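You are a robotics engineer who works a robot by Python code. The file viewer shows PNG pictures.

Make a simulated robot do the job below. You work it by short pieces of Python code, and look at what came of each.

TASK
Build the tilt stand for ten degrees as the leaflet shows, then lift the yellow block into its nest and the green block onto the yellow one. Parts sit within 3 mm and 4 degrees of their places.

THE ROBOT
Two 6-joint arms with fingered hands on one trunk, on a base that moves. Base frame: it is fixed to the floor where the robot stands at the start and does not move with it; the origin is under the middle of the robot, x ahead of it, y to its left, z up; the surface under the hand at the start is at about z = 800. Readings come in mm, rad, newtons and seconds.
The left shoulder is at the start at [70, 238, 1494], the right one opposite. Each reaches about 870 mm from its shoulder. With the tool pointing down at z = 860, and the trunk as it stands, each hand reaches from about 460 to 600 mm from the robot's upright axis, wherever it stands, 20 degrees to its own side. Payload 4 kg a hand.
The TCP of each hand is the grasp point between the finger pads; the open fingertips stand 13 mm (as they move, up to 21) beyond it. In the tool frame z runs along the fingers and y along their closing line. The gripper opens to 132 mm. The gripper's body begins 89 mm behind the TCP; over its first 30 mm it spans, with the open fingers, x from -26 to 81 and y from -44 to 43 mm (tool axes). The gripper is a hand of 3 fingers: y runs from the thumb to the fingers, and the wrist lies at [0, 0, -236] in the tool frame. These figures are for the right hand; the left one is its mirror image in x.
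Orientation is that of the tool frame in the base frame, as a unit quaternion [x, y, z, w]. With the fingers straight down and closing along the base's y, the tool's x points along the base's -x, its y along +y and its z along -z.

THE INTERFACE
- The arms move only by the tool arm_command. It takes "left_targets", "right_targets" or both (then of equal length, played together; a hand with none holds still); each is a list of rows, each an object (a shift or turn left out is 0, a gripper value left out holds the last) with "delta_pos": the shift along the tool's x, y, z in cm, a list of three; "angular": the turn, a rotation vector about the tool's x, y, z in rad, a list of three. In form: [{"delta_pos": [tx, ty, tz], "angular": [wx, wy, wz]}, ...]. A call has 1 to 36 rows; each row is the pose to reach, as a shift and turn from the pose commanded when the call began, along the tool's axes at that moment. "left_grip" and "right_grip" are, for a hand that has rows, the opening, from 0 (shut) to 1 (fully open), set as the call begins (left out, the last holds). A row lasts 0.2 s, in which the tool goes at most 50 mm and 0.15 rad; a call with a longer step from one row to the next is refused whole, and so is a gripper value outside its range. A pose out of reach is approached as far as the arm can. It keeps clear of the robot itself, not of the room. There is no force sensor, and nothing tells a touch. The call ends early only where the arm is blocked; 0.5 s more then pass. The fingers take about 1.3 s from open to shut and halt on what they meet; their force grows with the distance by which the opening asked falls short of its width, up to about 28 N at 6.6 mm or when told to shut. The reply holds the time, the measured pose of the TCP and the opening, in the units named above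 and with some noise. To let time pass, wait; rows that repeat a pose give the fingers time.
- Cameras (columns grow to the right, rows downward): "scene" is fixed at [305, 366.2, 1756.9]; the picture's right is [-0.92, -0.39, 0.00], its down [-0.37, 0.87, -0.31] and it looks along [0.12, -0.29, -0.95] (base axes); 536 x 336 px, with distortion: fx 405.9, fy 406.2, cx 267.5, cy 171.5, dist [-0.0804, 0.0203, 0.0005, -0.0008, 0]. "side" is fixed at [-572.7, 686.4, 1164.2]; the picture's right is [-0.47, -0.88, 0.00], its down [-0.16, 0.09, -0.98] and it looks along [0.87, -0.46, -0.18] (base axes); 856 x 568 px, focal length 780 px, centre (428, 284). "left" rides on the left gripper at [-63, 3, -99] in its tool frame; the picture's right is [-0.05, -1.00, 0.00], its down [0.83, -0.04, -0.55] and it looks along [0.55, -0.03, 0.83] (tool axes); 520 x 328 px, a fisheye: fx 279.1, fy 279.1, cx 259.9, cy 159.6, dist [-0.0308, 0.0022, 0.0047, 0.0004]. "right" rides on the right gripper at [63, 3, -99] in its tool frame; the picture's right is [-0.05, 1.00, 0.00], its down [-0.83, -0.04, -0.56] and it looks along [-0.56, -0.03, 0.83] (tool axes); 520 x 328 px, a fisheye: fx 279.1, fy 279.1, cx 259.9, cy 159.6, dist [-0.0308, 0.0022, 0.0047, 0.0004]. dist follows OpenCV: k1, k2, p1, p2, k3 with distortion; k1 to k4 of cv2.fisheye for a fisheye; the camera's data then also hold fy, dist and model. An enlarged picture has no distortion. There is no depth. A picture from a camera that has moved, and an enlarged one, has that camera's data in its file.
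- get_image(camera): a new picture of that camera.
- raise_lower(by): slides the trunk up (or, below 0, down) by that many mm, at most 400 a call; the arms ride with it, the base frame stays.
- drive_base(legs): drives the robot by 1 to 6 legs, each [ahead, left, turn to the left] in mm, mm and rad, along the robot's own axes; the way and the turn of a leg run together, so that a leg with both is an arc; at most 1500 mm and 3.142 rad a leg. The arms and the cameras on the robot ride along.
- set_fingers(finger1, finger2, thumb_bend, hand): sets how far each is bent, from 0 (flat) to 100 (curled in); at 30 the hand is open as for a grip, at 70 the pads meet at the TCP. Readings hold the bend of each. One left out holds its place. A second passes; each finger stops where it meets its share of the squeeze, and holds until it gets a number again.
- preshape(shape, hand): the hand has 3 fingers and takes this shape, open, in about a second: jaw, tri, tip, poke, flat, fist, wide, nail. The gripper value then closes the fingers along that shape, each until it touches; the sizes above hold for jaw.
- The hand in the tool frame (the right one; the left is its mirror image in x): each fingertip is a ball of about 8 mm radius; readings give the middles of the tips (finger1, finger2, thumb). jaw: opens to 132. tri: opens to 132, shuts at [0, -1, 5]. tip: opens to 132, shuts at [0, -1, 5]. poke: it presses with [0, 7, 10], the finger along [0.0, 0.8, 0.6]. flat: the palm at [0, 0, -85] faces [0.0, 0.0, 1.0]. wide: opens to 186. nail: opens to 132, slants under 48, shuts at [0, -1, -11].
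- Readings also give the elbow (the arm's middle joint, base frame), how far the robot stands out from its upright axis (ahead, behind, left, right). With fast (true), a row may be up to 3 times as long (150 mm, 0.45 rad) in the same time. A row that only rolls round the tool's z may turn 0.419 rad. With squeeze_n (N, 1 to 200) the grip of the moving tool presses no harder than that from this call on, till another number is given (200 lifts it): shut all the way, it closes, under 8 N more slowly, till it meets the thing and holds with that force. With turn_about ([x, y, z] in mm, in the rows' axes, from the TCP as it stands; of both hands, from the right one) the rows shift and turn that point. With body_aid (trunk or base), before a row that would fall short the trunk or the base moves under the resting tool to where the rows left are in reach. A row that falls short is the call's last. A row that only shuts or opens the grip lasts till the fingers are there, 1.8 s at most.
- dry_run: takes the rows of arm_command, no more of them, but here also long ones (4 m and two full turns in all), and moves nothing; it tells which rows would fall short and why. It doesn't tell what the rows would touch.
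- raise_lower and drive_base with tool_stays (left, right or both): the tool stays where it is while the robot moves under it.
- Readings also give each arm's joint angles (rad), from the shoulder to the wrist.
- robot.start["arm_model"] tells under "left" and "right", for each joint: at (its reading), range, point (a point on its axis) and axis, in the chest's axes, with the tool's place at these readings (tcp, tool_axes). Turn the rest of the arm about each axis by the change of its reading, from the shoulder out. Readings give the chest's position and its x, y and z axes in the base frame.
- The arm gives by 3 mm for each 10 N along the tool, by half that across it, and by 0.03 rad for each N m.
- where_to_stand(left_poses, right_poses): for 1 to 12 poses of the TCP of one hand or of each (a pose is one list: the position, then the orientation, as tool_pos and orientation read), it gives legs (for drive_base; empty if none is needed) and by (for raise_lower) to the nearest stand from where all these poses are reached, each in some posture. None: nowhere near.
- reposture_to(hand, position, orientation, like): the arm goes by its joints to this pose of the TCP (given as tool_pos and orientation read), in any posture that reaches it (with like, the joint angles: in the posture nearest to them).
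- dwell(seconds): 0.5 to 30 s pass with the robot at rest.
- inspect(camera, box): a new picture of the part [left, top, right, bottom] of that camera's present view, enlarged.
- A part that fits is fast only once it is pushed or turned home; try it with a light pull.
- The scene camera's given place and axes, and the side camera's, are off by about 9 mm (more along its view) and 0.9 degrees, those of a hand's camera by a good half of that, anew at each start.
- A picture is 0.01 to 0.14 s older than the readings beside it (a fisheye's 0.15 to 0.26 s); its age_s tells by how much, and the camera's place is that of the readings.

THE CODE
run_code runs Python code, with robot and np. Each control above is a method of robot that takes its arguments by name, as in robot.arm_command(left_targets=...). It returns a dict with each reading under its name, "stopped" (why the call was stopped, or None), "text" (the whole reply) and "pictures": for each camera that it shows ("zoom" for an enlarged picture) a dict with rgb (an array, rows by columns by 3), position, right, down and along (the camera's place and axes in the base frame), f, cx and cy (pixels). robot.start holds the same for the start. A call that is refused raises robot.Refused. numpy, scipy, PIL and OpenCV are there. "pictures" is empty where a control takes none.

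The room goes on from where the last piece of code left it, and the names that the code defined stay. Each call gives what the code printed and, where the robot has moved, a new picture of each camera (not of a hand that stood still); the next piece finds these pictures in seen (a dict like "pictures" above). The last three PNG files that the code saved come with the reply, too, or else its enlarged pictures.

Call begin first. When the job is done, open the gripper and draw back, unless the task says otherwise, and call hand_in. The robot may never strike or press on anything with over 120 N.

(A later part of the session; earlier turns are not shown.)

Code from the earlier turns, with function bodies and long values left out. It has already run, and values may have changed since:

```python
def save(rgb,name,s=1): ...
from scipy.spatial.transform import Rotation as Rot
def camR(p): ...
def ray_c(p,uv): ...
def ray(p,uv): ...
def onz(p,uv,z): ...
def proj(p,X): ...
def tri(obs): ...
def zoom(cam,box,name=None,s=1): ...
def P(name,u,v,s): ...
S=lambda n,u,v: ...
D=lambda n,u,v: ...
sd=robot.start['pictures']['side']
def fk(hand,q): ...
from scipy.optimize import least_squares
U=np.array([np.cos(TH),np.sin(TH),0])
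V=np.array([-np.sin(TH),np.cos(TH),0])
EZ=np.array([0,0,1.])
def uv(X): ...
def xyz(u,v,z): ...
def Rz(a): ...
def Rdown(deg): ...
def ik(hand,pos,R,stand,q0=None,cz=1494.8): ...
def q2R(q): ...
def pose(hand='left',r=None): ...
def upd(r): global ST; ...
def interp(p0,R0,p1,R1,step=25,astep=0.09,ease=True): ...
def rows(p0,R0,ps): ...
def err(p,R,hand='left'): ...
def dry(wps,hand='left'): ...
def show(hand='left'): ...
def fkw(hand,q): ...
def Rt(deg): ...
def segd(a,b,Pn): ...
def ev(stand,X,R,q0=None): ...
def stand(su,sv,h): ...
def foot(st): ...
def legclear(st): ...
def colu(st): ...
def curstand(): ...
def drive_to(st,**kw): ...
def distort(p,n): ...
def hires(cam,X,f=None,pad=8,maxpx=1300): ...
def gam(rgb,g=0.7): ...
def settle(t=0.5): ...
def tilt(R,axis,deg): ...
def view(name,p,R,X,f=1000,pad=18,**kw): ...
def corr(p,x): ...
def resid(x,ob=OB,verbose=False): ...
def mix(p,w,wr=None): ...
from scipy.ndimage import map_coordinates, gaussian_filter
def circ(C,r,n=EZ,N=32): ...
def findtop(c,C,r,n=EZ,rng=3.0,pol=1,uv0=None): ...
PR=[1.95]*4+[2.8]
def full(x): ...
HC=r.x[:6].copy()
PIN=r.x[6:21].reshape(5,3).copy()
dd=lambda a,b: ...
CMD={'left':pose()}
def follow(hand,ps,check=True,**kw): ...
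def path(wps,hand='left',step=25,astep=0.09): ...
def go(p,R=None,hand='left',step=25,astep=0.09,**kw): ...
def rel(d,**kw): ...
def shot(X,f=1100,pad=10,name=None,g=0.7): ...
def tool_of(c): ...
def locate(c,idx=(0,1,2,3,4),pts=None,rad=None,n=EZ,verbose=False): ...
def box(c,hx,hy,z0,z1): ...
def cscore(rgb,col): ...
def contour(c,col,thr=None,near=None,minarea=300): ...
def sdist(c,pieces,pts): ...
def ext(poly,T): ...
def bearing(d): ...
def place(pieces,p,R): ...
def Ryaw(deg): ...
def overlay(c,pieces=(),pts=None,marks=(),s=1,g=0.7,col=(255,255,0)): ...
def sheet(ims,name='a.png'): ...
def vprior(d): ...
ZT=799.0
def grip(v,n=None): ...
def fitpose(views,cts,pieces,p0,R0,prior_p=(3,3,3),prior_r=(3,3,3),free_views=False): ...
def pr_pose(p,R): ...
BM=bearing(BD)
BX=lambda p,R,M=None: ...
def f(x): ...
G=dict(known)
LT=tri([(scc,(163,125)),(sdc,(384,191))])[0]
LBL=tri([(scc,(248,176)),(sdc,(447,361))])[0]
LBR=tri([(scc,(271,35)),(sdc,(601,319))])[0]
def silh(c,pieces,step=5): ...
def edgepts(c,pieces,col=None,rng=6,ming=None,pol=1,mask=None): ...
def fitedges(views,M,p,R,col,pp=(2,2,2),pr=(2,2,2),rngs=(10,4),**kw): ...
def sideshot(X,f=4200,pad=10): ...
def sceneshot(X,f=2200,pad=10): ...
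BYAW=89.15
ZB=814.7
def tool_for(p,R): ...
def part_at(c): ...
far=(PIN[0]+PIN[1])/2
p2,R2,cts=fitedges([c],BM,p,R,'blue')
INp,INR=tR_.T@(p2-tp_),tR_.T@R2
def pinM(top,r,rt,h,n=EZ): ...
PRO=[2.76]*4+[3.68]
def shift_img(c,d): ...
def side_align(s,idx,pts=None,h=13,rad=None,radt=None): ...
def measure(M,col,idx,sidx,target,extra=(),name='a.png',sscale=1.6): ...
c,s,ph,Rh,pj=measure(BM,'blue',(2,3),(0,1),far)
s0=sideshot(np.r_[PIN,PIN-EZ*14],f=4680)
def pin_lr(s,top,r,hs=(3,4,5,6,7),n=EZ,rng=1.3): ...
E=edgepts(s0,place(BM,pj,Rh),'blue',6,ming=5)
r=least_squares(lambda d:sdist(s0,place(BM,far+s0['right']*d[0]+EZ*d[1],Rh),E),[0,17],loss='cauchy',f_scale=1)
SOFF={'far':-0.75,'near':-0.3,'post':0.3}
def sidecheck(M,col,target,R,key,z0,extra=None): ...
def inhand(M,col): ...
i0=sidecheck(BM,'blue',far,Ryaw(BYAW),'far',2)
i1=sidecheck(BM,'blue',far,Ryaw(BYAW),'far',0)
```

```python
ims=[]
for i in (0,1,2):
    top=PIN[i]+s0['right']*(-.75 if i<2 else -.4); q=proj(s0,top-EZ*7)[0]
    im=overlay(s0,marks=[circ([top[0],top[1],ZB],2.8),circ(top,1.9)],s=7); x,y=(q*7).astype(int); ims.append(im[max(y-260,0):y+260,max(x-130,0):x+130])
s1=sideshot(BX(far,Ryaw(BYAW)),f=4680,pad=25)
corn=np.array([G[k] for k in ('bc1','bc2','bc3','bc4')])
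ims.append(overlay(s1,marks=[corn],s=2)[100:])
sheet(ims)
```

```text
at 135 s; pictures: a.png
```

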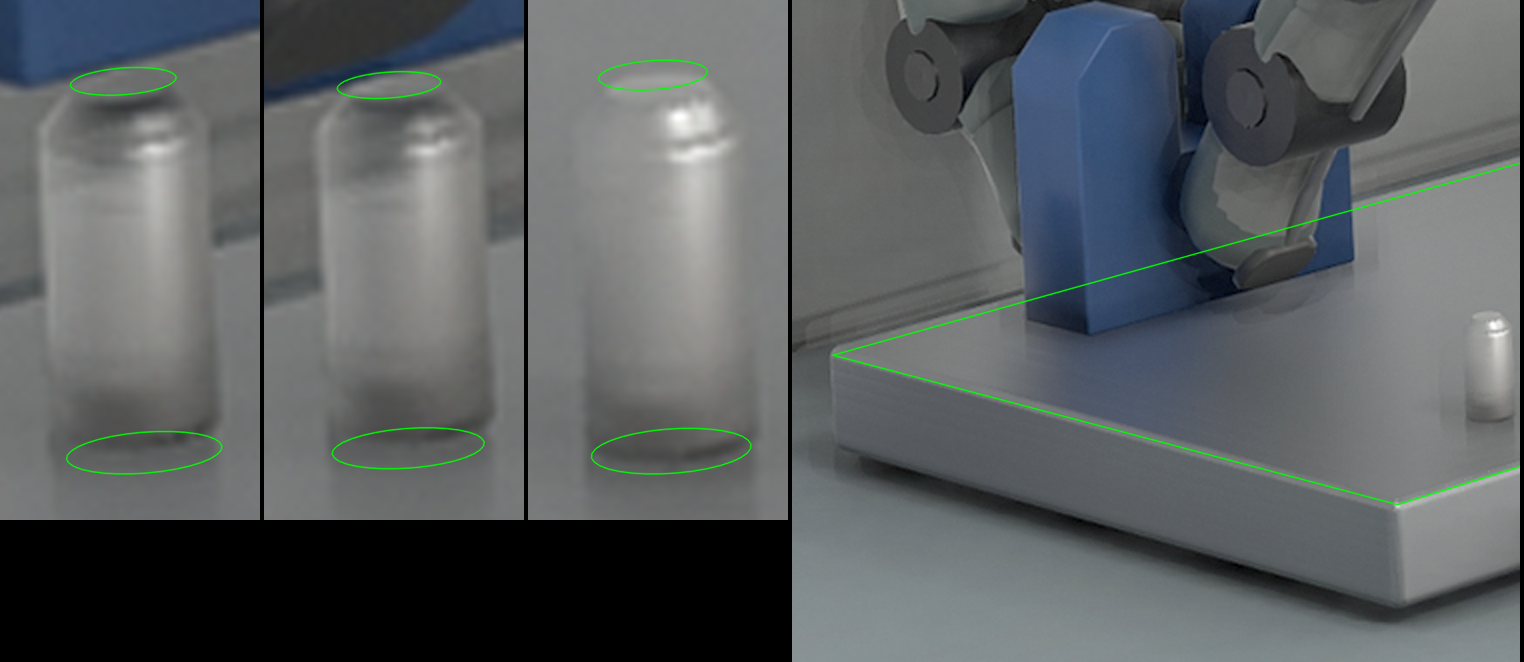

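```python
rel(xyz(0,0,-2),step=1); settle(); show(); i0=sidecheck(BM,'blue',far,Ryaw(BYAW),'far',1)
rel(xyz(0,0,7),step=1.5); settle(); show(); i1=sidecheck(BM,'blue',far,Ryaw(BYAW),'far',2)
sheet([i0,i1,inhand(BM,'blue')])
```

```text
t 136.1 uvz [729.72  99.15 833.3 ] xaz(rel table) 89.43 z [ 0.039  0.013 -0.999] open 11.9 q [0.396, 0.401, 0.0, 0.651, 0.396, -1.075, 0.103] elbow [ 447.  114. 1235.]
side: right -0.35 up 1.42 med px 0.33
t 138.4 uvz [728.78  99.05 836.7 ] xaz(rel table) 89.43 z [ 0.04   0.011 -0.999] open 11.8 q [0.363, 0.41, 0.0, 0.717, 0.405, -1.107, 0.119] elbow [ 438.  117. 1229.]
side: right -0.09 up 4.87 med px 0.26
  fit shift [-0.33 -0.06  0.65] deg [ 0.28  0.58 -0.01] median px 0.1712207042831153
  fit shift [-0.32 -0.07  0.64] deg [ 0.27  0.53 -0.01] median px 0.22929853729178262
at 138 s; pictures: scene, left, side, a.png
```

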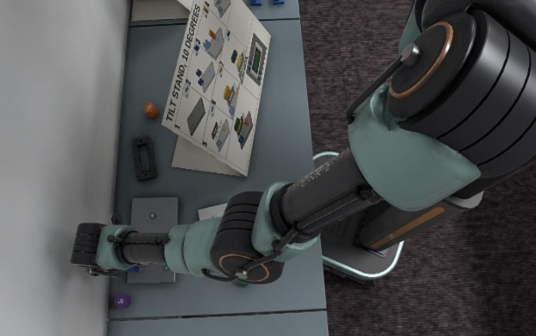

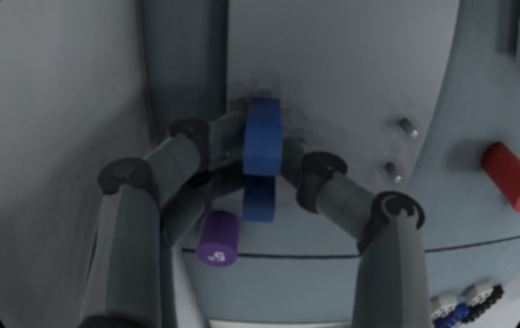

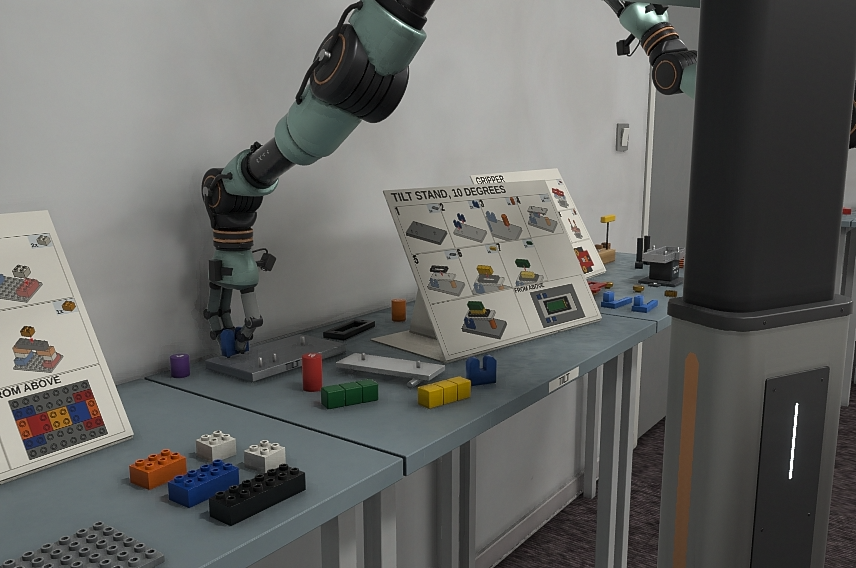

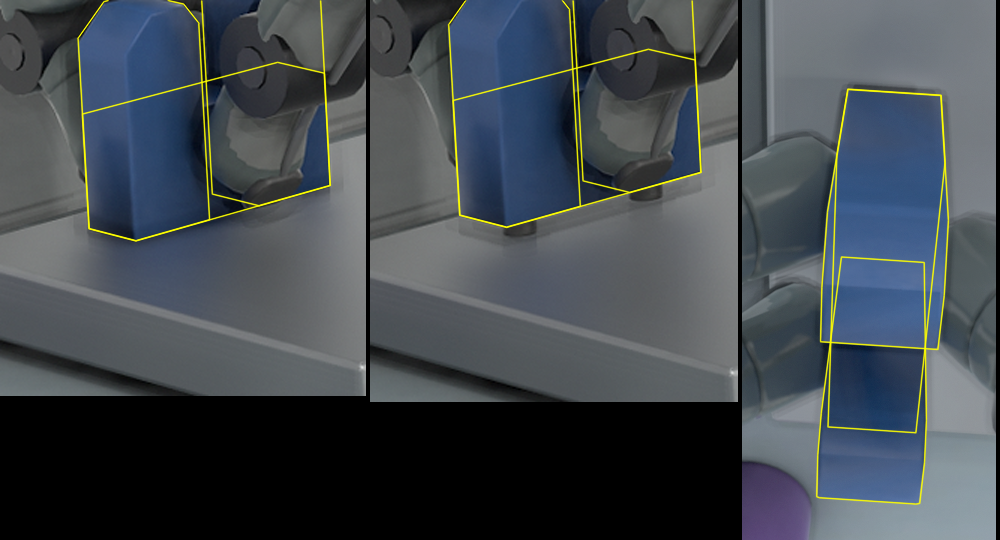

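```python
rel(xyz(0,0,-4.3),step=1.5); settle(); grip(30/132); settle()
rel([0,0,50],step=10); rel(xyz(-60,0,40)); settle()
i0=sidecheck(BM,'blue',far,Ryaw(BYAW),'far',1)
b2=(G['b2a']+G['b2b'])/2; b2[2]=ZT; d=uv(G['b2a']-G['b2b']); b2yaw=np.degrees(np.arctan2(d[1],d[0])); print(uv(b2),b2yaw)
# clearance of the hand to the leaflet on the way and at the grasp
LTR=LT+LBR-LBL; LP=np.array([LBL+(LT-LBL)*a+(LBR-LBL)*b for a in np.linspace(0,1,40) for b in np.linspace(0,1,80)])
def handclear(p,R,half=60):
    L=(LP-p)@R
    def bx(lo,hi): return np.linalg.norm(np.maximum(np.maximum(np.array(lo)-L,L-np.array(hi)),0),axis=1).min()
    return dict(fingers=round(bx([-28,-half,-90],[28,half,15])),body=round(bx([-50,-55,-290],[50,55,-89])),cam=round(bx([-85,-22,-135],[0,28,-85])))
print(handclear(b2+EZ*20,Rt(b2yaw)),handclear(b2+EZ*100,Rt(b2yaw)))
go(xyz(420,20,925),Rt(90)); go(b2+EZ*100,Rt(b2yaw),left_grip=36/132); settle(); show()
ca=shot(BX(b2,Ryaw(b2yaw)),name='b2a'); p2_,R2_,cts=fitedges([ca],BM,b2,Ryaw(b2yaw),'blue',(2,2,.3),(.1,.1,4),rngs=(20,5)); pr_pose(p2_,R2_)
sheet([i0,overlay(ca,place(BM,p2_,R2_),cts[0])],'b2a.png')
```

```text
opening 31.4 [[-11.3, 22.0, 4.7], [12.0, 22.8, 4.9], [0.8, -23.8, 4.6]]
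side: right -0.29 up 1.4 med px 0.28
[368.77 -51.52 799.  ] 60.679741350321414
{'fingers': 47, 'body': 96, 'cam': 118} {'fingers': 80, 'body': 134, 'cam': 157}
left hand would fall short: row 6, 7, 8, 9 (row 6: the arm would meet the robot's body; short by 4.0 mm and 0.017 rad; no clear posture reaches the last pose from here; it does with the base -71.0 mm ahead and -71.0 to the left; it does with the tool turned by [-0.192, -0.175, 0.0] rad about the base axes; with body_aid the robot looks for a place from which the rows are in reach)
left fingertips at the last pose, as now bent (base frame): [[377.0, 102.0, 892.0], [378.0, 125.0, 892.0], [331.0, 116.0, 894.0]]
Traceback (most recent call last):
  File "code44", line 13, in <module>
    go(xyz(420,20,925),Rt(90)); go(b2+EZ*100,Rt(b2yaw),left_grip=36/132); settle(); show()
                                ~~^^^^^^^^^^^^^^^^^^^^^^^^^^^^^^^^^^^^^^
  File "code29", line 20, in go
    def go(p,R=None,hand='left',step=25,astep=0.09,**kw): return follow(hand,path([(p,R)],hand,step,astep),**kw)
                                                                 ~~~~~~^^^^^^^^^^^^^^^^^^^^^^^^^^^^^^^^^^^^^^^^^
  File "code29", line 8, in follow
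    if 'every row is in reach' not in t: print(t); raise RuntimeError('dry run: short')
                                                   ^^^^^^^^^^^^^^^^^^^^^^^^^^^^^^^^^^^^
RuntimeError: dry run: short
at 150 s; pictures: scene, left, side, 386_zoom.png
```

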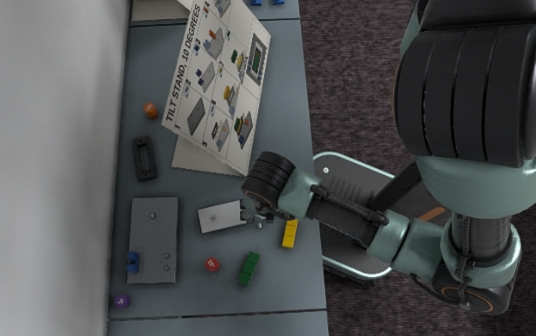

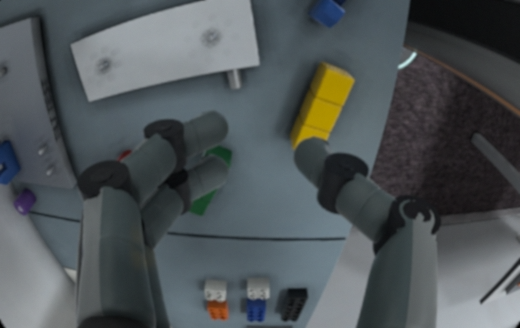

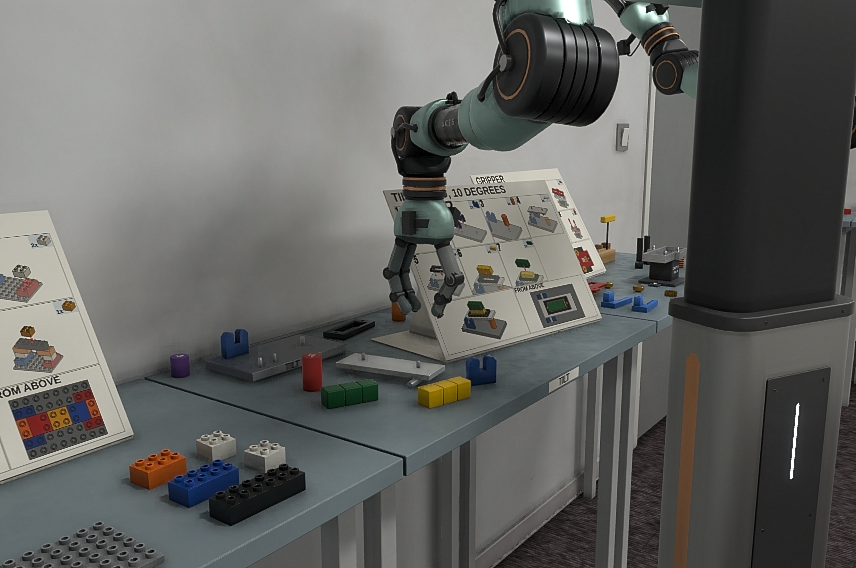

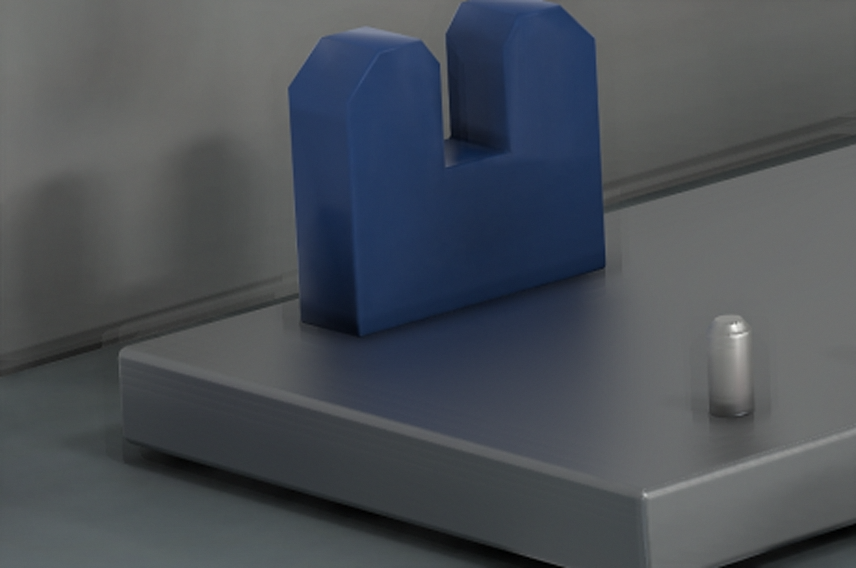

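```python
def resync():
    settle(); c=robot.get_image(camera='left')['pictures']['left']; c['tool']=pose(); CMD['left']=tool_of(corr(mix(c,.5),HC))
go(xyz(430,140,930),Rt(90))
st=stand(95,-125,-46)
for X,R in [(b2+EZ*20,Rt(b2yaw)),(b2+EZ*100,Rt(b2yaw)),(xyz(655,99,835),Rt(90))]: print(ev(st,X,R)[:3])
print(legclear(st),colu(st))
drive_to(st); resync(); show()
print(dry([(b2+EZ*100,Rt(b2yaw)),(b2+EZ*20,None),(b2+EZ*100,None),(xyz(655,99,900),Rt(90)),(xyz(655,99,830),None)]))
```

```text
(array([-0.75,  0.04,  0.  ,  1.8 ,  0.03, -1.06,  0.3 ]), np.float64(5.708245626698959e-13), np.float64(0.4066035372472133))
(array([-0.87,  0.06,  0.  ,  2.12,  0.04, -1.25,  0.32]), np.float64(4.347995206280492e-13), np.float64(0.28303247328169423))
(array([-0.44,  0.79,  0.  ,  1.25,  0.94, -0.92,  0.51]), np.float64(1.910562095705654e-13), np.float64(0.7144506601199235))
148.67260395750048 146.8346718164848
[[-0.41176804808324874, -6.404411812618624, 0.0], [0.0, 0.0, -0.3480658503988659]] [145.3, -74.9, -0.354]
t 154.2 uvz [494.91   4.84 930.  ] xaz(rel table) 69.91 z [-0.     0.006 -1.   ] open 31.5 q [-0.843, 0.801, 0.0, 2.075, 0.557, -1.133, 0.853] elbow [ 379.  252. 1322.]
every row is in reach
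left fingertips at the last pose, as now bent (base frame): [[571.0, 375.0, 823.0], [560.0, 397.0, 823.0], [523.0, 365.0, 825.0]]
at 154 s; pictures: scene, right, left, side
```

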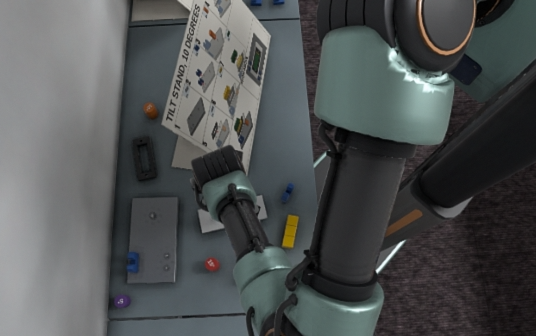

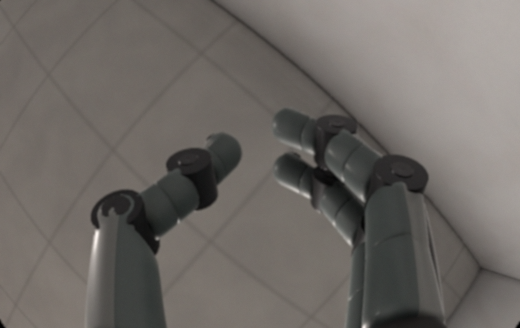

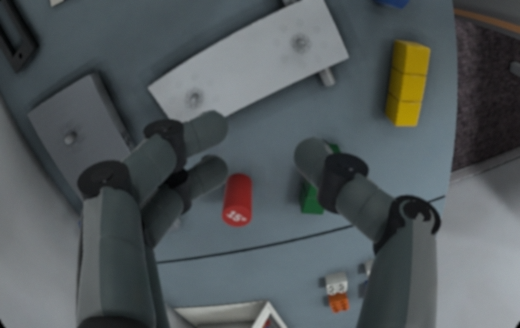

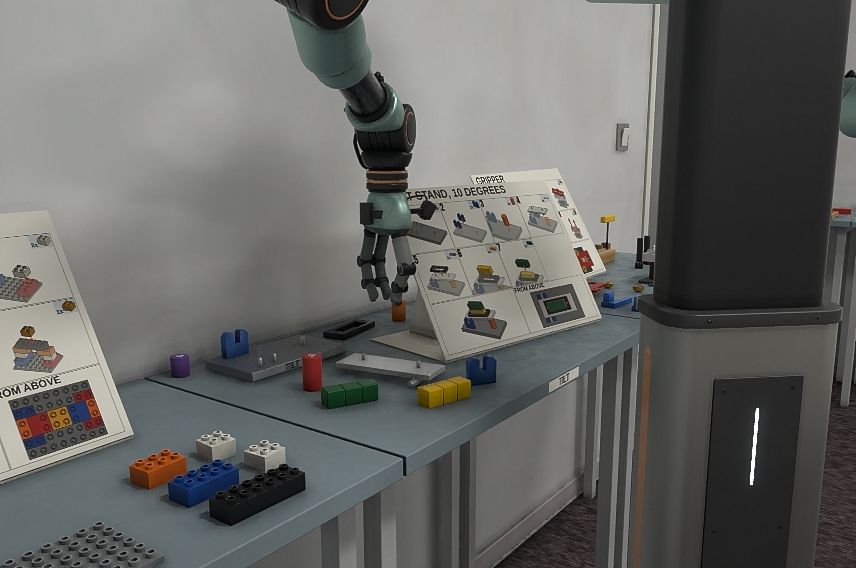

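```python
go(xyz(420,0,915),Rt(b2yaw)); go(b2+EZ*100,Rt(b2yaw),left_grip=36/132); settle(); show()
ca=shot(BX(b2,Ryaw(b2yaw)),name='b2a'); p2_,R2_,cts=fitedges([ca],BM,b2,Ryaw(b2yaw),'blue',(2,2,.3),(.1,.1,4),rngs=(20,5)); pr_pose(p2_,R2_)
go(b2+EZ*62); settle(); show()
cb=shot(BX(b2,Ryaw(b2yaw))); p3_,R3_,cts2=fitedges([cb],BM,b2,Ryaw(b2yaw),'blue',(2,2,.3),(.1,.1,4),rngs=(20,5)); pr_pose(p3_,R3_)
sheet([overlay(ca,place(BM,p2_,R2_),cts[0]),overlay(cb,place(BM,p3_,R3_),cts2[0])],'b2a.png')
```

```text
t 158.0 uvz [368.58 -51.6  898.2 ] xaz(rel table) 60.76 z [-0.001 -0.003 -1.   ] open 37.8 q [-0.867, 0.065, 0.0, 2.114, 0.047, -1.244, 0.33] elbow [ 176.  164. 1266.]
  fit shift [ 0.45 -0.79  0.03] deg [-0.01 -0.01 -1.24] median px 0.1309585222539411
  fit shift [ 0.47 -0.79  0.  ] deg [-0.   -0.01 -1.24] median px 0.1288468452539746
  uvz [369.68 -51.5  799.  ] yaw 59.44 up [-0. -0.]
t 159.4 uvz [366.94 -52.46 861.  ] xaz(rel table) 60.76 z [-0.001 -0.003 -1.   ] open 37.8 q [-0.812, 0.045, 0.0, 1.967, 0.038, -1.152, 0.312] elbow [ 178.  150. 1253.]
  fit shift [ 0.22 -0.62 -0.  ] deg [ 0.   -0.01 -1.2 ] median px 0.13721558564681402
  fit shift [ 0.22 -0.62 -0.01] deg [ 0.   -0.   -1.21] median px 0.09633691942066491
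  uvz [369.42 -51.63 798.99] yaw 59.47 up [ 0. -0.]
at 159 s; pictures: scene, left, side, b2a.png
```

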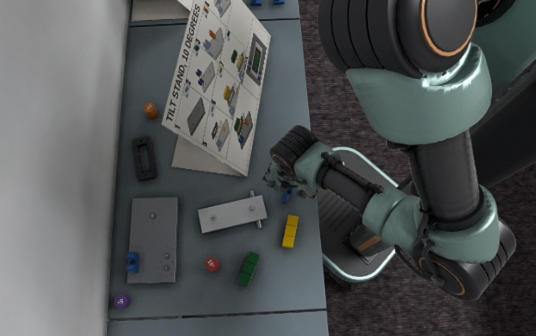

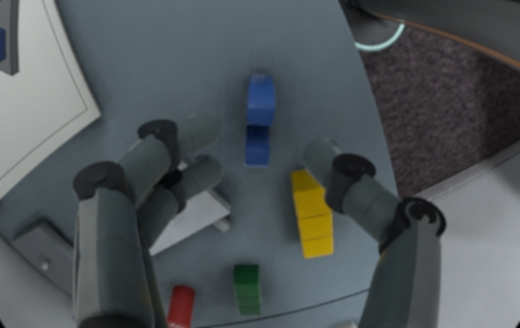

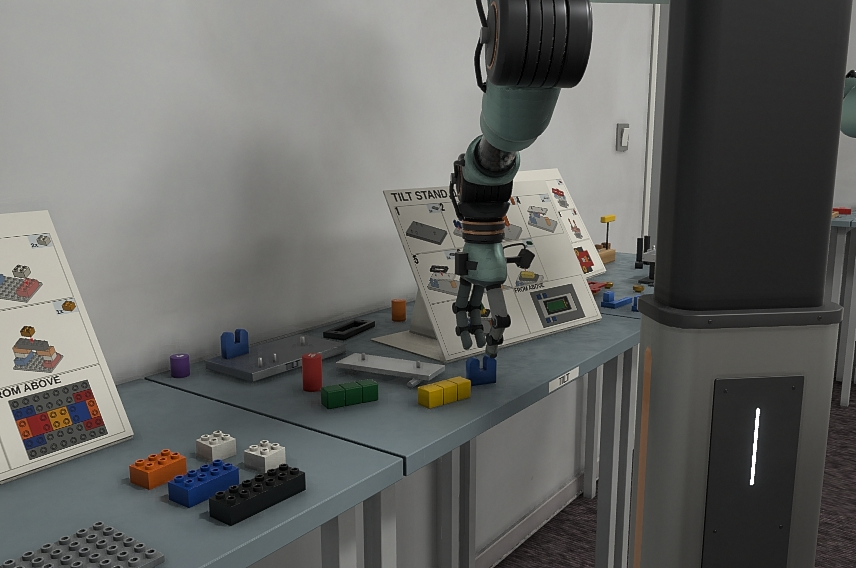

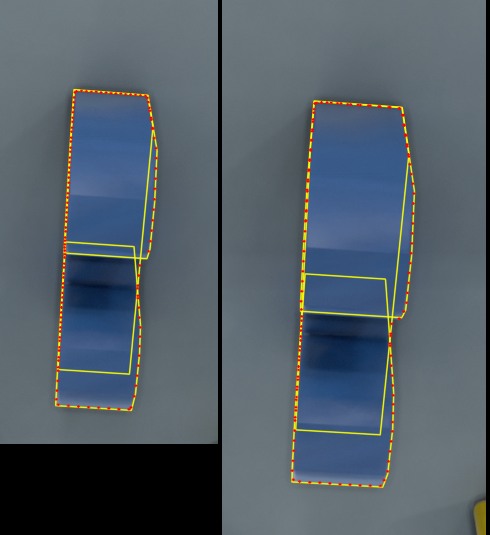

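```python
b2=p3_.copy(); b2yaw=59.45
def grasp_fit(M,col,p,R,pp=(1.5,2,1),pr=(2,1,2),rngs=(14,4)):
    global INp,INR
    c=shot(BX(p,R,M),f=1000); p1,R1,cts=fitedges([c],M,p,R,col,pp,pr,rngs=rngs); tp_,tR_=tool_of(c); INp,INR=tR_.T@(p1-tp_),tR_.T@R1
    print('in tool',INp,np.degrees(Rot.from_matrix(INR@np.diag([1,-1,-1])).as_rotvec())); return overlay(c,place(M,p1,R1),cts[0])
go(b2+[0,0,21],Rt(b2yaw),step=10); settle(); show()
grip(0,15); settle()
i0=grasp_fit(BM,'blue',b2,Ryaw(b2yaw))
rel([0,0,15],step=8); rel([0,0,75]); settle()
i1=grasp_fit(BM,'blue',*part_at(shot(pose()[0],pad=5,f=300)),pp=(1,1,1),pr=(1,1,1),rngs=(8,4))
near=(PIN[2]+PIN[3])/2; near[2]=ZB
go(xyz(480,40,920),Rt(90)); go(*tool_for(near+xyz(0,0,80),Ryaw(BYAW))); go(*tool_for(near+xyz(0,0,40),Ryaw(BYAW)),step=12); settle(); show()
def measure(M,col,idx,key,target,Rg,name='a.png',more=(),rngs=(5,)):
    p,R=part_at(shot(pose()[0],pad=5,f=300))
    c=shot(np.r_[BX(p,R,M),PIN[list(idx)]],f=1000,pad=6); c=locate(c,idx,verbose=True); p,R=part_at(c)
    ph,Rh,cts=fitedges([c],M,p,R,col,rngs=rngs); print('hand cam: off',uv(ph-target)); pr_pose(ph,Rh)
    s=sideshot(np.r_[BX(p,R,M),BX(target,Rg,M)],f=4600); d=np.array([(ph-target)@s['right']+SOFF[key],ph[2]-target[2]+1.3])
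    fw=np.cross(EZ,s['right']); t0=target+fw*((ph-target)@fw)
    for rng in (10,4):
        E=edgepts(s,place(M,t0+s['right']*d[0]+EZ*d[1],Rh),col,rng,ming=5)
        r=least_squares(lambda d:sdist(s,place(M,t0+s['right']*d[0]+EZ*d[1],Rh),E),d,loss='cauchy',f_scale=1); d=r.x
    a=d[0]-SOFF[key]; du=uv(ph-target)[0]; print('side: right',round(a,2),'up',round(d[1],2),'-> v with the hand cam u:',round((a-du*(s['right']@U))/(s['right']@V),2))
    sheet([overlay(c,place(M,ph,Rh),cts[0],[circ(PIN[i],PR[i]) for i in idx]),overlay(s,place(M,t0+s['right']*d[0]+EZ*d[1],Rh),None,s=1.3)]+list(more),name)
    return c,s,ph,Rh
c,s,ph,Rh=measure(BM,'blue',(3,4),'near',near,Ryaw(BYAW),more=[i1])
```

```text
t 161.7 uvz [369.35 -52.53 820.1 ] xaz(rel table) 59.7 z [-0.006 -0.002 -1.   ] open 37.8 q [-0.74, 0.042, 0.0, 1.796, 0.04, -1.058, 0.286] elbow [ 190.  137. 1238.]
opening 11.3 [[-11.2, 11.2, 5.2], [12.5, 11.3, 5.4], [-0.3, -15.7, 2.5]]
  fit shift [0.27 1.48 0.14] deg [1.99 0.22 0.13] median px 0.24489098989543834
  fit shift [0.26 1.49 0.13] deg [2.   0.34 0.13] median px 0.2727633784638783
in tool [ 0.64 -1.64 20.85] [ 1.84 -0.18  0.09]
  fit shift [ 0.   -0.09 -0.13] deg [-0.13  0.2  -0.03] median px 0.22962998567251702
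  fit shift [ 0.   -0.08 -0.13] deg [-0.13  0.2  -0.03] median px 0.22855951492192617
in tool [ 0.64 -1.56 20.98] [ 1.71 -0.38  0.12]
t 174.9 uvz [655.63  97.34 876.2 ] xaz(rel table) 89.33 z [ 0.03   0.009 -1.   ] open 11.3 q [-0.595, 0.935, 0.0, 1.447, 0.974, -0.888, 0.689] elbow [ 446.  223. 1320.]
  locate n 1 shift [-0.6   0.09  0.14] deg [-0.03  0.04  0.01] px [0.07 0.06]
  fit shift [ 0.08  0.09 -0.02] deg [ 0.26 -0.23  0.04] median px 0.22530433425026786
hand cam: off [-0.9  -0.5  40.15]
  uvz [653.75  99.17 854.85] yaw 89.26 up [ 0.32 -0.38]
side: right 2.29 up 41.34 -> v with the hand cam u: -2.64
at 175 s; pictures: scene, left, side, a.png
```

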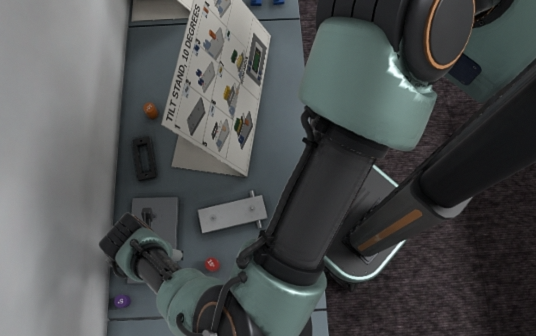

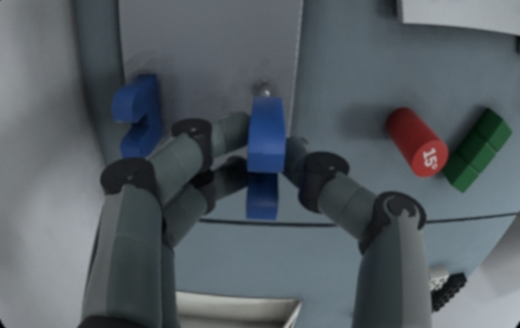

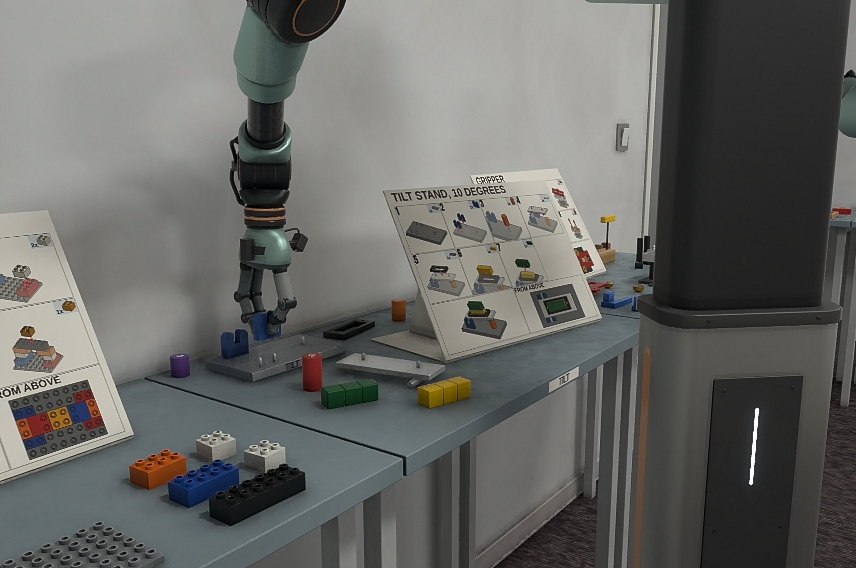

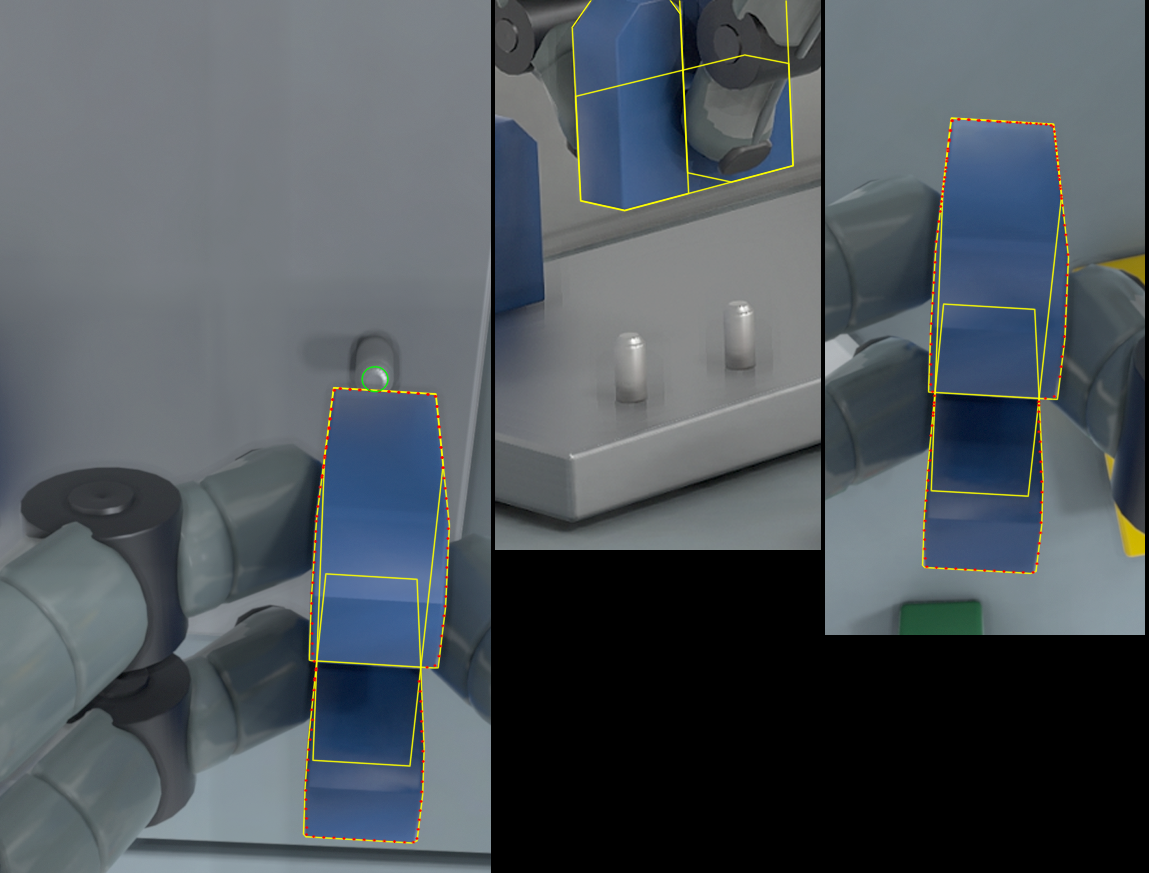

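```python
rel(xyz(0.9,2.0,-23.5),step=7); settle(); show()
i0=sidecheck(BM,'blue',near,Ryaw(BYAW),'near',17)
def topview(M,col,marks,f=1200,pad=14):
    p,R=part_at(shot(pose()[0],pad=5,f=300)); c=shot(np.r_[BX(p,R,M),np.concatenate(marks)],f=f,pad=pad); p,R=part_at(c)
    ph,Rh,cts=fitedges([c],M,p,R,col,rngs=(5,)); pr_pose(ph,Rh); return overlay(c,place(M,ph,Rh),None,marks),c,ph,Rh
edge=np.array([G['bc2'],G['bc2']+(G['bc3']-G['bc2'])*.5])
i1,c,ph,Rh=topview(BM,'blue',[circ([*PIN[3][:2],ZB+.3],2.85),edge],pad=5); print(uv(ph-near))
sheet([i0,i1])
```

```text
t 177.1 uvz [656.08 101.02 852.3 ] xaz(rel table) 89.33 z [ 0.03   0.009 -1.   ] open 11.3 q [-0.517, 0.85, 0.0, 1.346, 0.935, -0.895, 0.602] elbow [ 437.  209. 1296.]
side: right -0.33 up 18.44 med px 0.44
  fit shift [0.04 0.07 0.02] deg [ 0.26 -0.13  0.04] median px 0.28370276056060817
  uvz [654.57 101.79 831.64] yaw 89.23 up [ 0.3  -0.31]
[-0.07  2.13 16.94]
at 177 s; pictures: scene, left, side, a.png
```

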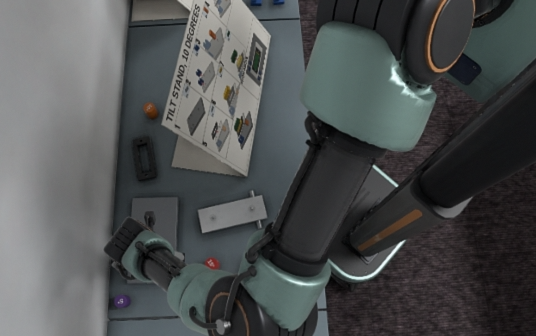

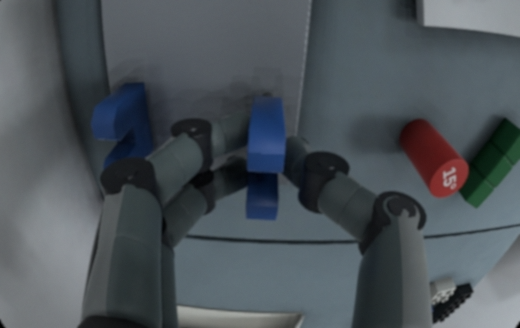

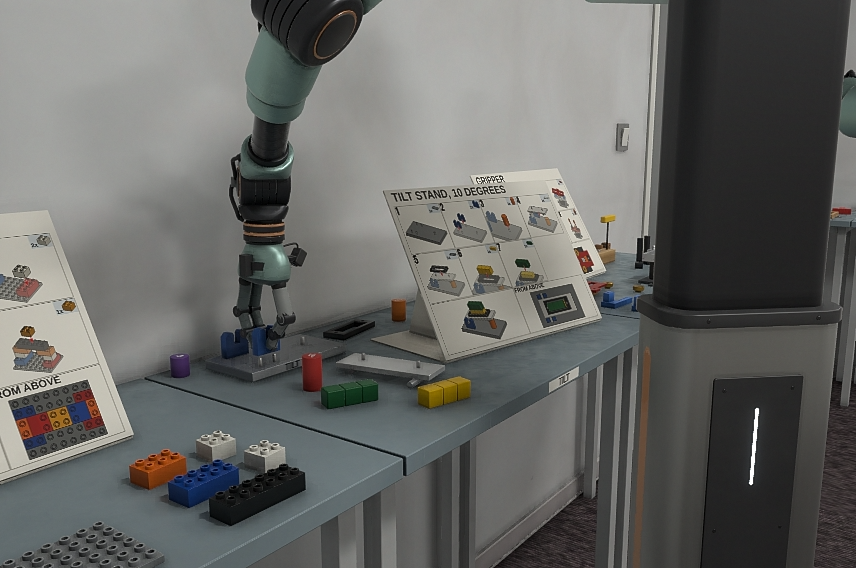

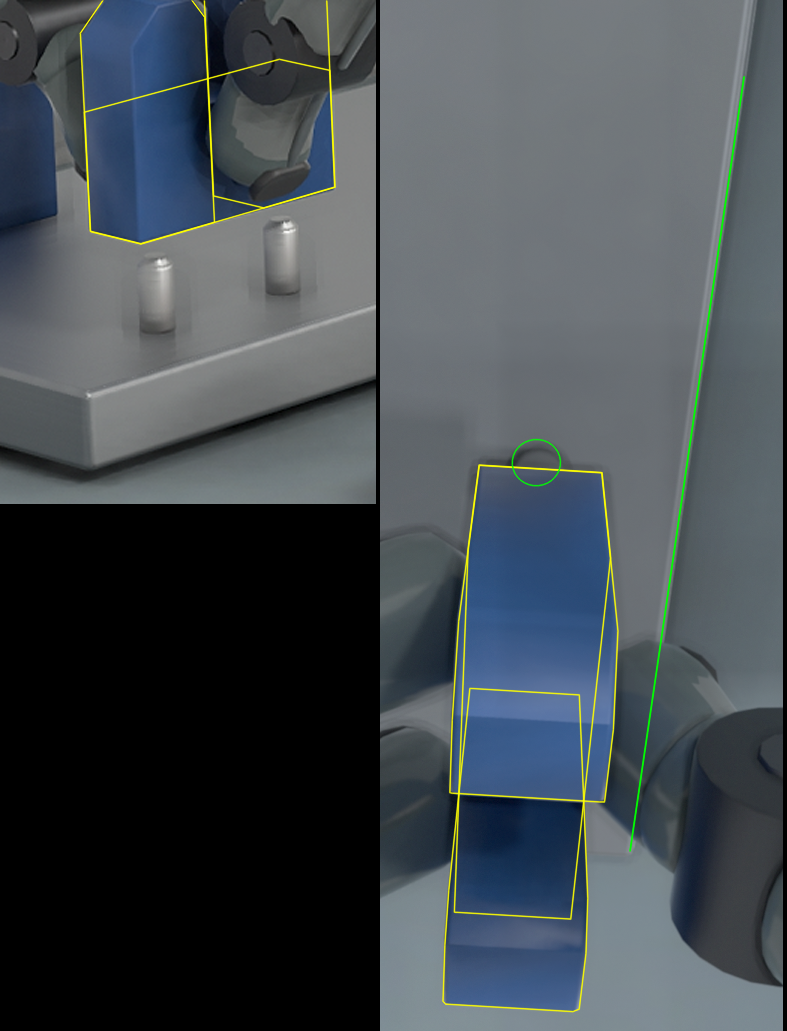

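```python
rel(xyz(0,-0.6,-2.0),step=2); settle(); i0=sidecheck(BM,'blue',near,Ryaw(BYAW),'near',16)
rel(xyz(0,0,-5.5),step=1.5); settle(); show(); i1=sidecheck(BM,'blue',near,Ryaw(BYAW),'near',11)
sheet([i0,i1,inhand(BM,'blue')])
```

```text
side: right -0.37 up 15.74 med px 0.47
t 180.7 uvz [655.64 100.56 845.6 ] xaz(rel table) 89.33 z [ 0.03   0.009 -1.   ] open 11.0 q [-0.494, 0.824, 0.0, 1.314, 0.923, -0.894, 0.576] elbow [ 433.  209. 1291.]
side: right 0.1 up 10.64 med px 0.27
  fit shift [-0.37  0.05  0.34] deg [0.17 0.66 0.07] median px 0.21217953053445626
  fit shift [-0.36  0.06  0.34] deg [0.17 0.63 0.06] median px 0.22617449421532854
at 181 s; pictures: scene, left, side, a.png
```

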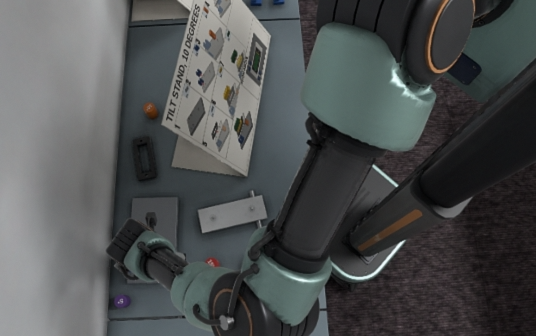

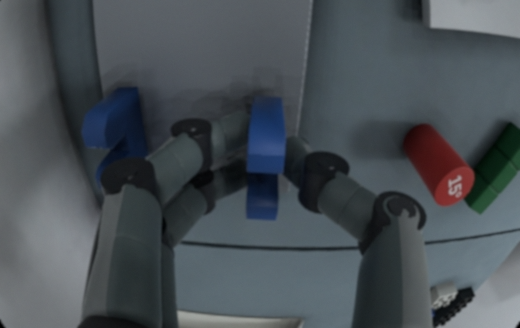

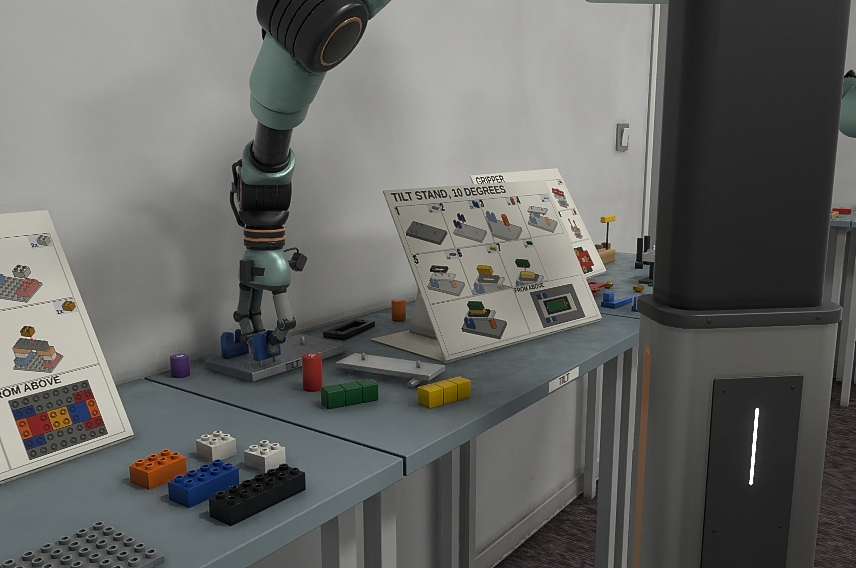

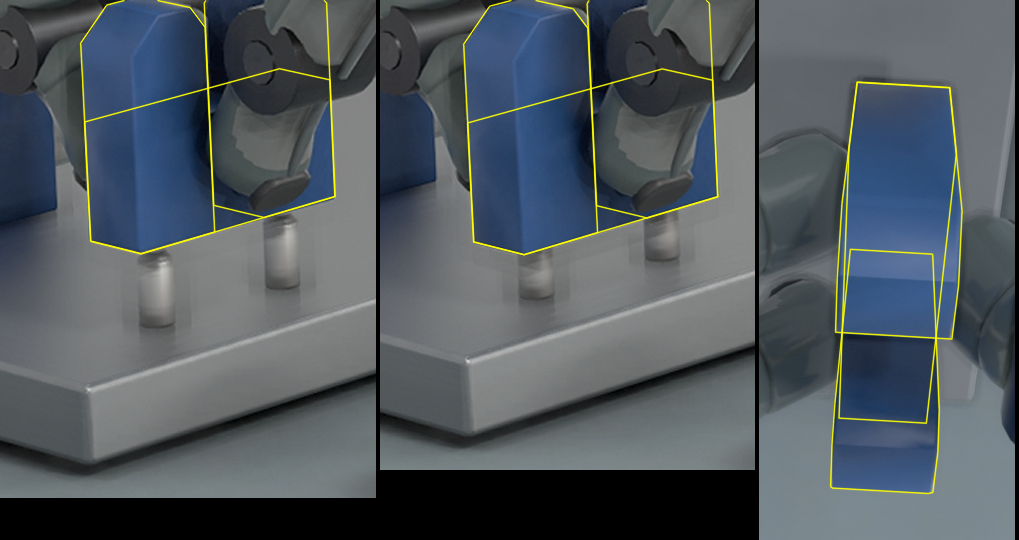

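```python
rel(xyz(0,0,-8),step=2); rel(xyz(0,0,-4.5),step=1.5); settle(); show(); i0=sidecheck(BM,'blue',near,Ryaw(BYAW),'near',1)
rel(xyz(0,0,1.5),step=1.5); grip(28/132); settle(); rel([0,0,50],step=10); rel(xyz(0,-10,30)); settle(); show()
i1=sidecheck(BM,'blue',near,Ryaw(BYAW),'near',1); i2=sidecheck(BM,'blue',far,Ryaw(BYAW),'far',1)
sheet([i0,i1,i2])
```

```text
t 184.1 uvz [656.94 100.49 834.1 ] xaz(rel table) 89.17 z [ 0.031  0.01  -0.999] open 11.4 q [-0.452, 0.787, 0.0, 1.257, 0.904, -0.89, 0.532] elbow [ 427.  196. 1276.]
side: right -0.34 up 0.78 med px 0.32
opening 28.5 [[-11.4, 21.1, 5.1], [12.0, 20.5, 5.0], [-0.1, -22.2, 5.0]]
t 189.4 uvz [654.93  91.12 913.9 ] xaz(rel table) 89.27 z [ 0.03   0.009 -1.   ] open 29.5 q [-0.733, 1.117, 0.0, 1.595, 1.058, -0.836, 0.85] elbow [ 472.  242. 1370.]
side: right -0.28 up 0.84 med px 0.31
side: right -0.29 up 1.38 med px 0.27
at 189 s; pictures: scene, left, side, a.png
```

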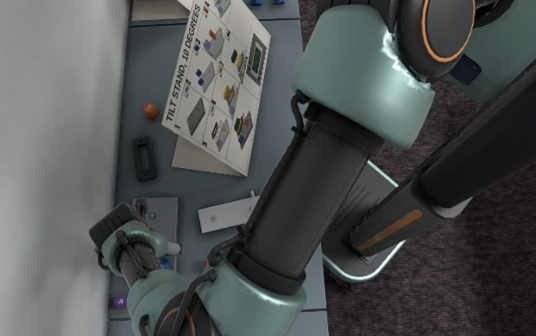

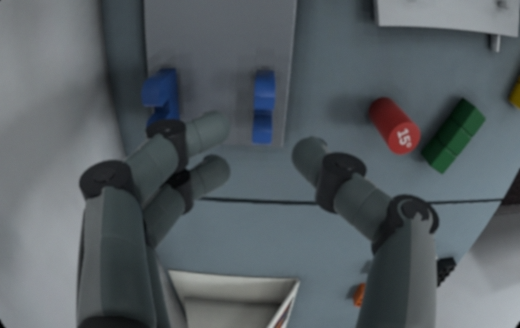

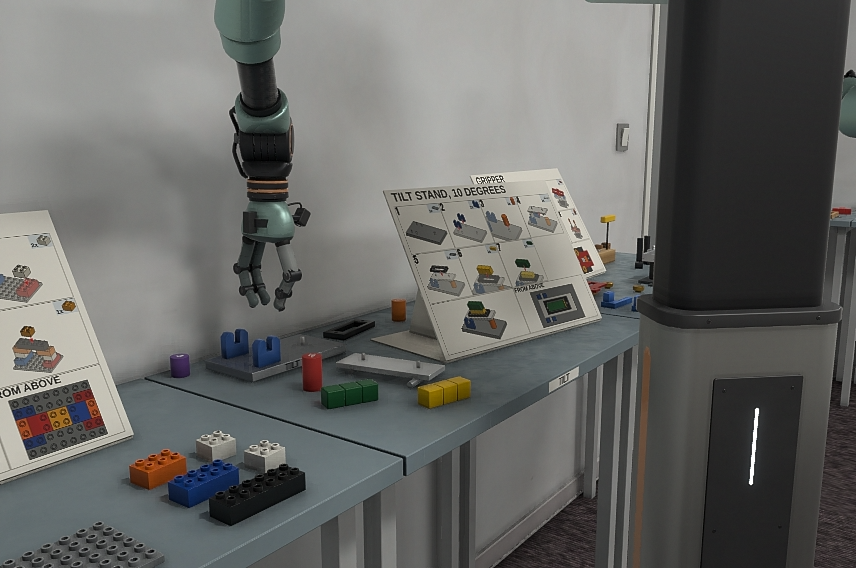

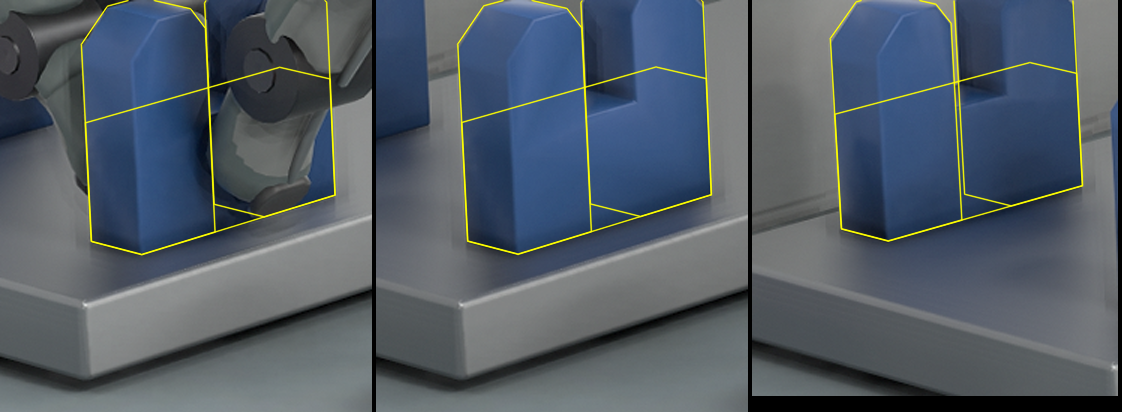

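```python
LP=np.array([LBL+(LT-LBL)*a+(LBR-LBL)*b for a in np.r_[np.linspace(0,.8,9),np.linspace(.84,1,5)] for b in np.linspace(0,1,70)])
def armclear(pts): return min(segd(pts[4],pts[5],LP),segd(pts[3],pts[4],LP)-20,segd(pts[1],pts[3],LP)-20)
ORG=G['orange'].copy(); ORG[2]=ZT; NST=(G['nh1']+G['nh2'])/2; NST[2]=ZT; print(uv(ORG),uv(NST))
PO=[(ORG+EZ*33,Rt(90)),(xyz(715,-286,890),Rt(90)),(xyz(715,-220,890),Rt(90)),(xyz(715,-150,890),Rt(90)),(xyz(715,-80,890),Rt(90)),(xyz(690,-8,848),Rt(90)),(NST+EZ*14,Rt(101))]
res=[]
for su in (80,100,120,140):
  for sv in (0,-50,-100,-150,-200):
    for h in (-70,-80,-90):
        st=stand(su,sv,h); o=[]
        if legclear(st)<25 or colu(st)>255: continue
        for X,R in PO:
            q,e,m,_,pts=ev(st,X,R,q0=[-.2,.7,0,1.0,.9,-.9,1.]); o.append((e,m,armclear(pts)))
        o=np.array(o)
        if o[:,0].max()<1: res.append((round(o[:,2].min()),su,sv,h,o[:,1].round(2),o[:,2].round(0),round(legclear(st)),round(colu(st))))
for x in sorted(res,key=lambda x:-x[0])[:16]: print(x)
save(sd['rgb'][:20,:20],'a.png')
```

```text
[ 707.26 -286.31  799.  ] [ 722.64 -161.23  799.  ]
(87, 100, -100, -80, array([0.97, 0.82, 0.54, 0.26, 0.02, 0.1 , 0.68]), array([ 88., 137., 134., 123., 134., 150.,  87.]), 60, 218)
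(86, 80, 0, -90, array([0.71, 0.93, 0.63, 0.32, 0.06, 0.12, 0.79]), array([ 88., 137., 134., 124., 135., 151.,  86.]), 40, 210)
(84, 120, -200, -70, array([0.87, 0.74, 0.49, 0.23, 0.02, 0.12, 0.63]), array([ 84., 135., 133., 123., 133., 149.,  84.]), 107, 222)
(83, 80, -100, -80, array([0.93, 0.87, 0.59, 0.31, 0.08, 0.15, 0.75]), array([ 85., 135., 133., 123., 134., 150.,  83.]), 80, 198)
(82, 120, -50, -80, array([0.91, 0.81, 0.71, 0.42, 0.14, 0.15, 0.77]), array([ 82., 130., 132., 123., 134., 150.,  89.]), 31, 238)
(81, 100, -50, -80, array([0.91, 0.82, 0.75, 0.46, 0.18, 0.19, 0.83]), array([ 81., 128., 131., 123., 134., 150.,  85.]), 51, 218)
(80, 100, -200, -70, array([0.92, 0.79, 0.54, 0.28, 0.08, 0.17, 0.7 ]), array([ 82., 133., 132., 123., 133., 149.,  80.]), 117, 202)
(79, 80, -50, -80, array([0.8 , 0.83, 0.8 , 0.51, 0.24, 0.23, 0.86]), array([ 79., 125., 129., 123., 134., 150.,  80.]), 71, 198)
(77, 80, 0, -80, array([0.57, 0.77, 0.86, 0.72, 0.43, 0.35, 0.77]), array([ 78., 118., 121., 123., 134., 150.,  77.]), 62, 198)
(77, 100, 0, -80, array([0.72, 0.76, 0.85, 0.67, 0.38, 0.3 , 0.89]), array([ 77., 117., 123., 123., 134., 150.,  82.]), 42, 218)
(76, 80, -200, -70, array([0.97, 0.84, 0.6 , 0.35, 0.15, 0.23, 0.77]), array([ 80., 130., 131., 123., 133., 149.,  76.]), 124, 182)
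(76, 140, -150, -70, array([0.87, 0.78, 0.64, 0.37, 0.11, 0.14, 0.7 ]), array([ 76., 124., 131., 123., 133., 149.,  85.]), 71, 242)
(75, 120, -150, -70, array([0.89, 0.79, 0.68, 0.42, 0.16, 0.18, 0.76]), array([ 75., 123., 129., 123., 133., 149.,  82.]), 90, 222)
(74, 100, -150, -70, array([0.9 , 0.8 , 0.73, 0.47, 0.22, 0.23, 0.82]), array([ 74., 122., 127., 123., 133., 149.,  78.]), 108, 202)
(73, 80, -150, -70, array([0.91, 0.8 , 0.79, 0.53, 0.28, 0.29, 0.89]), array([ 73., 120., 125., 122., 133., 149.,  73.]), 127, 182)
(72, 120, 0, -70, array([0.63, 0.66, 0.67, 0.76, 0.72, 0.55, 0.91]), array([ 72.,  98., 103., 117., 133., 149.,  74.]), 38, 222)
at 189 s; pictures: a.png
```

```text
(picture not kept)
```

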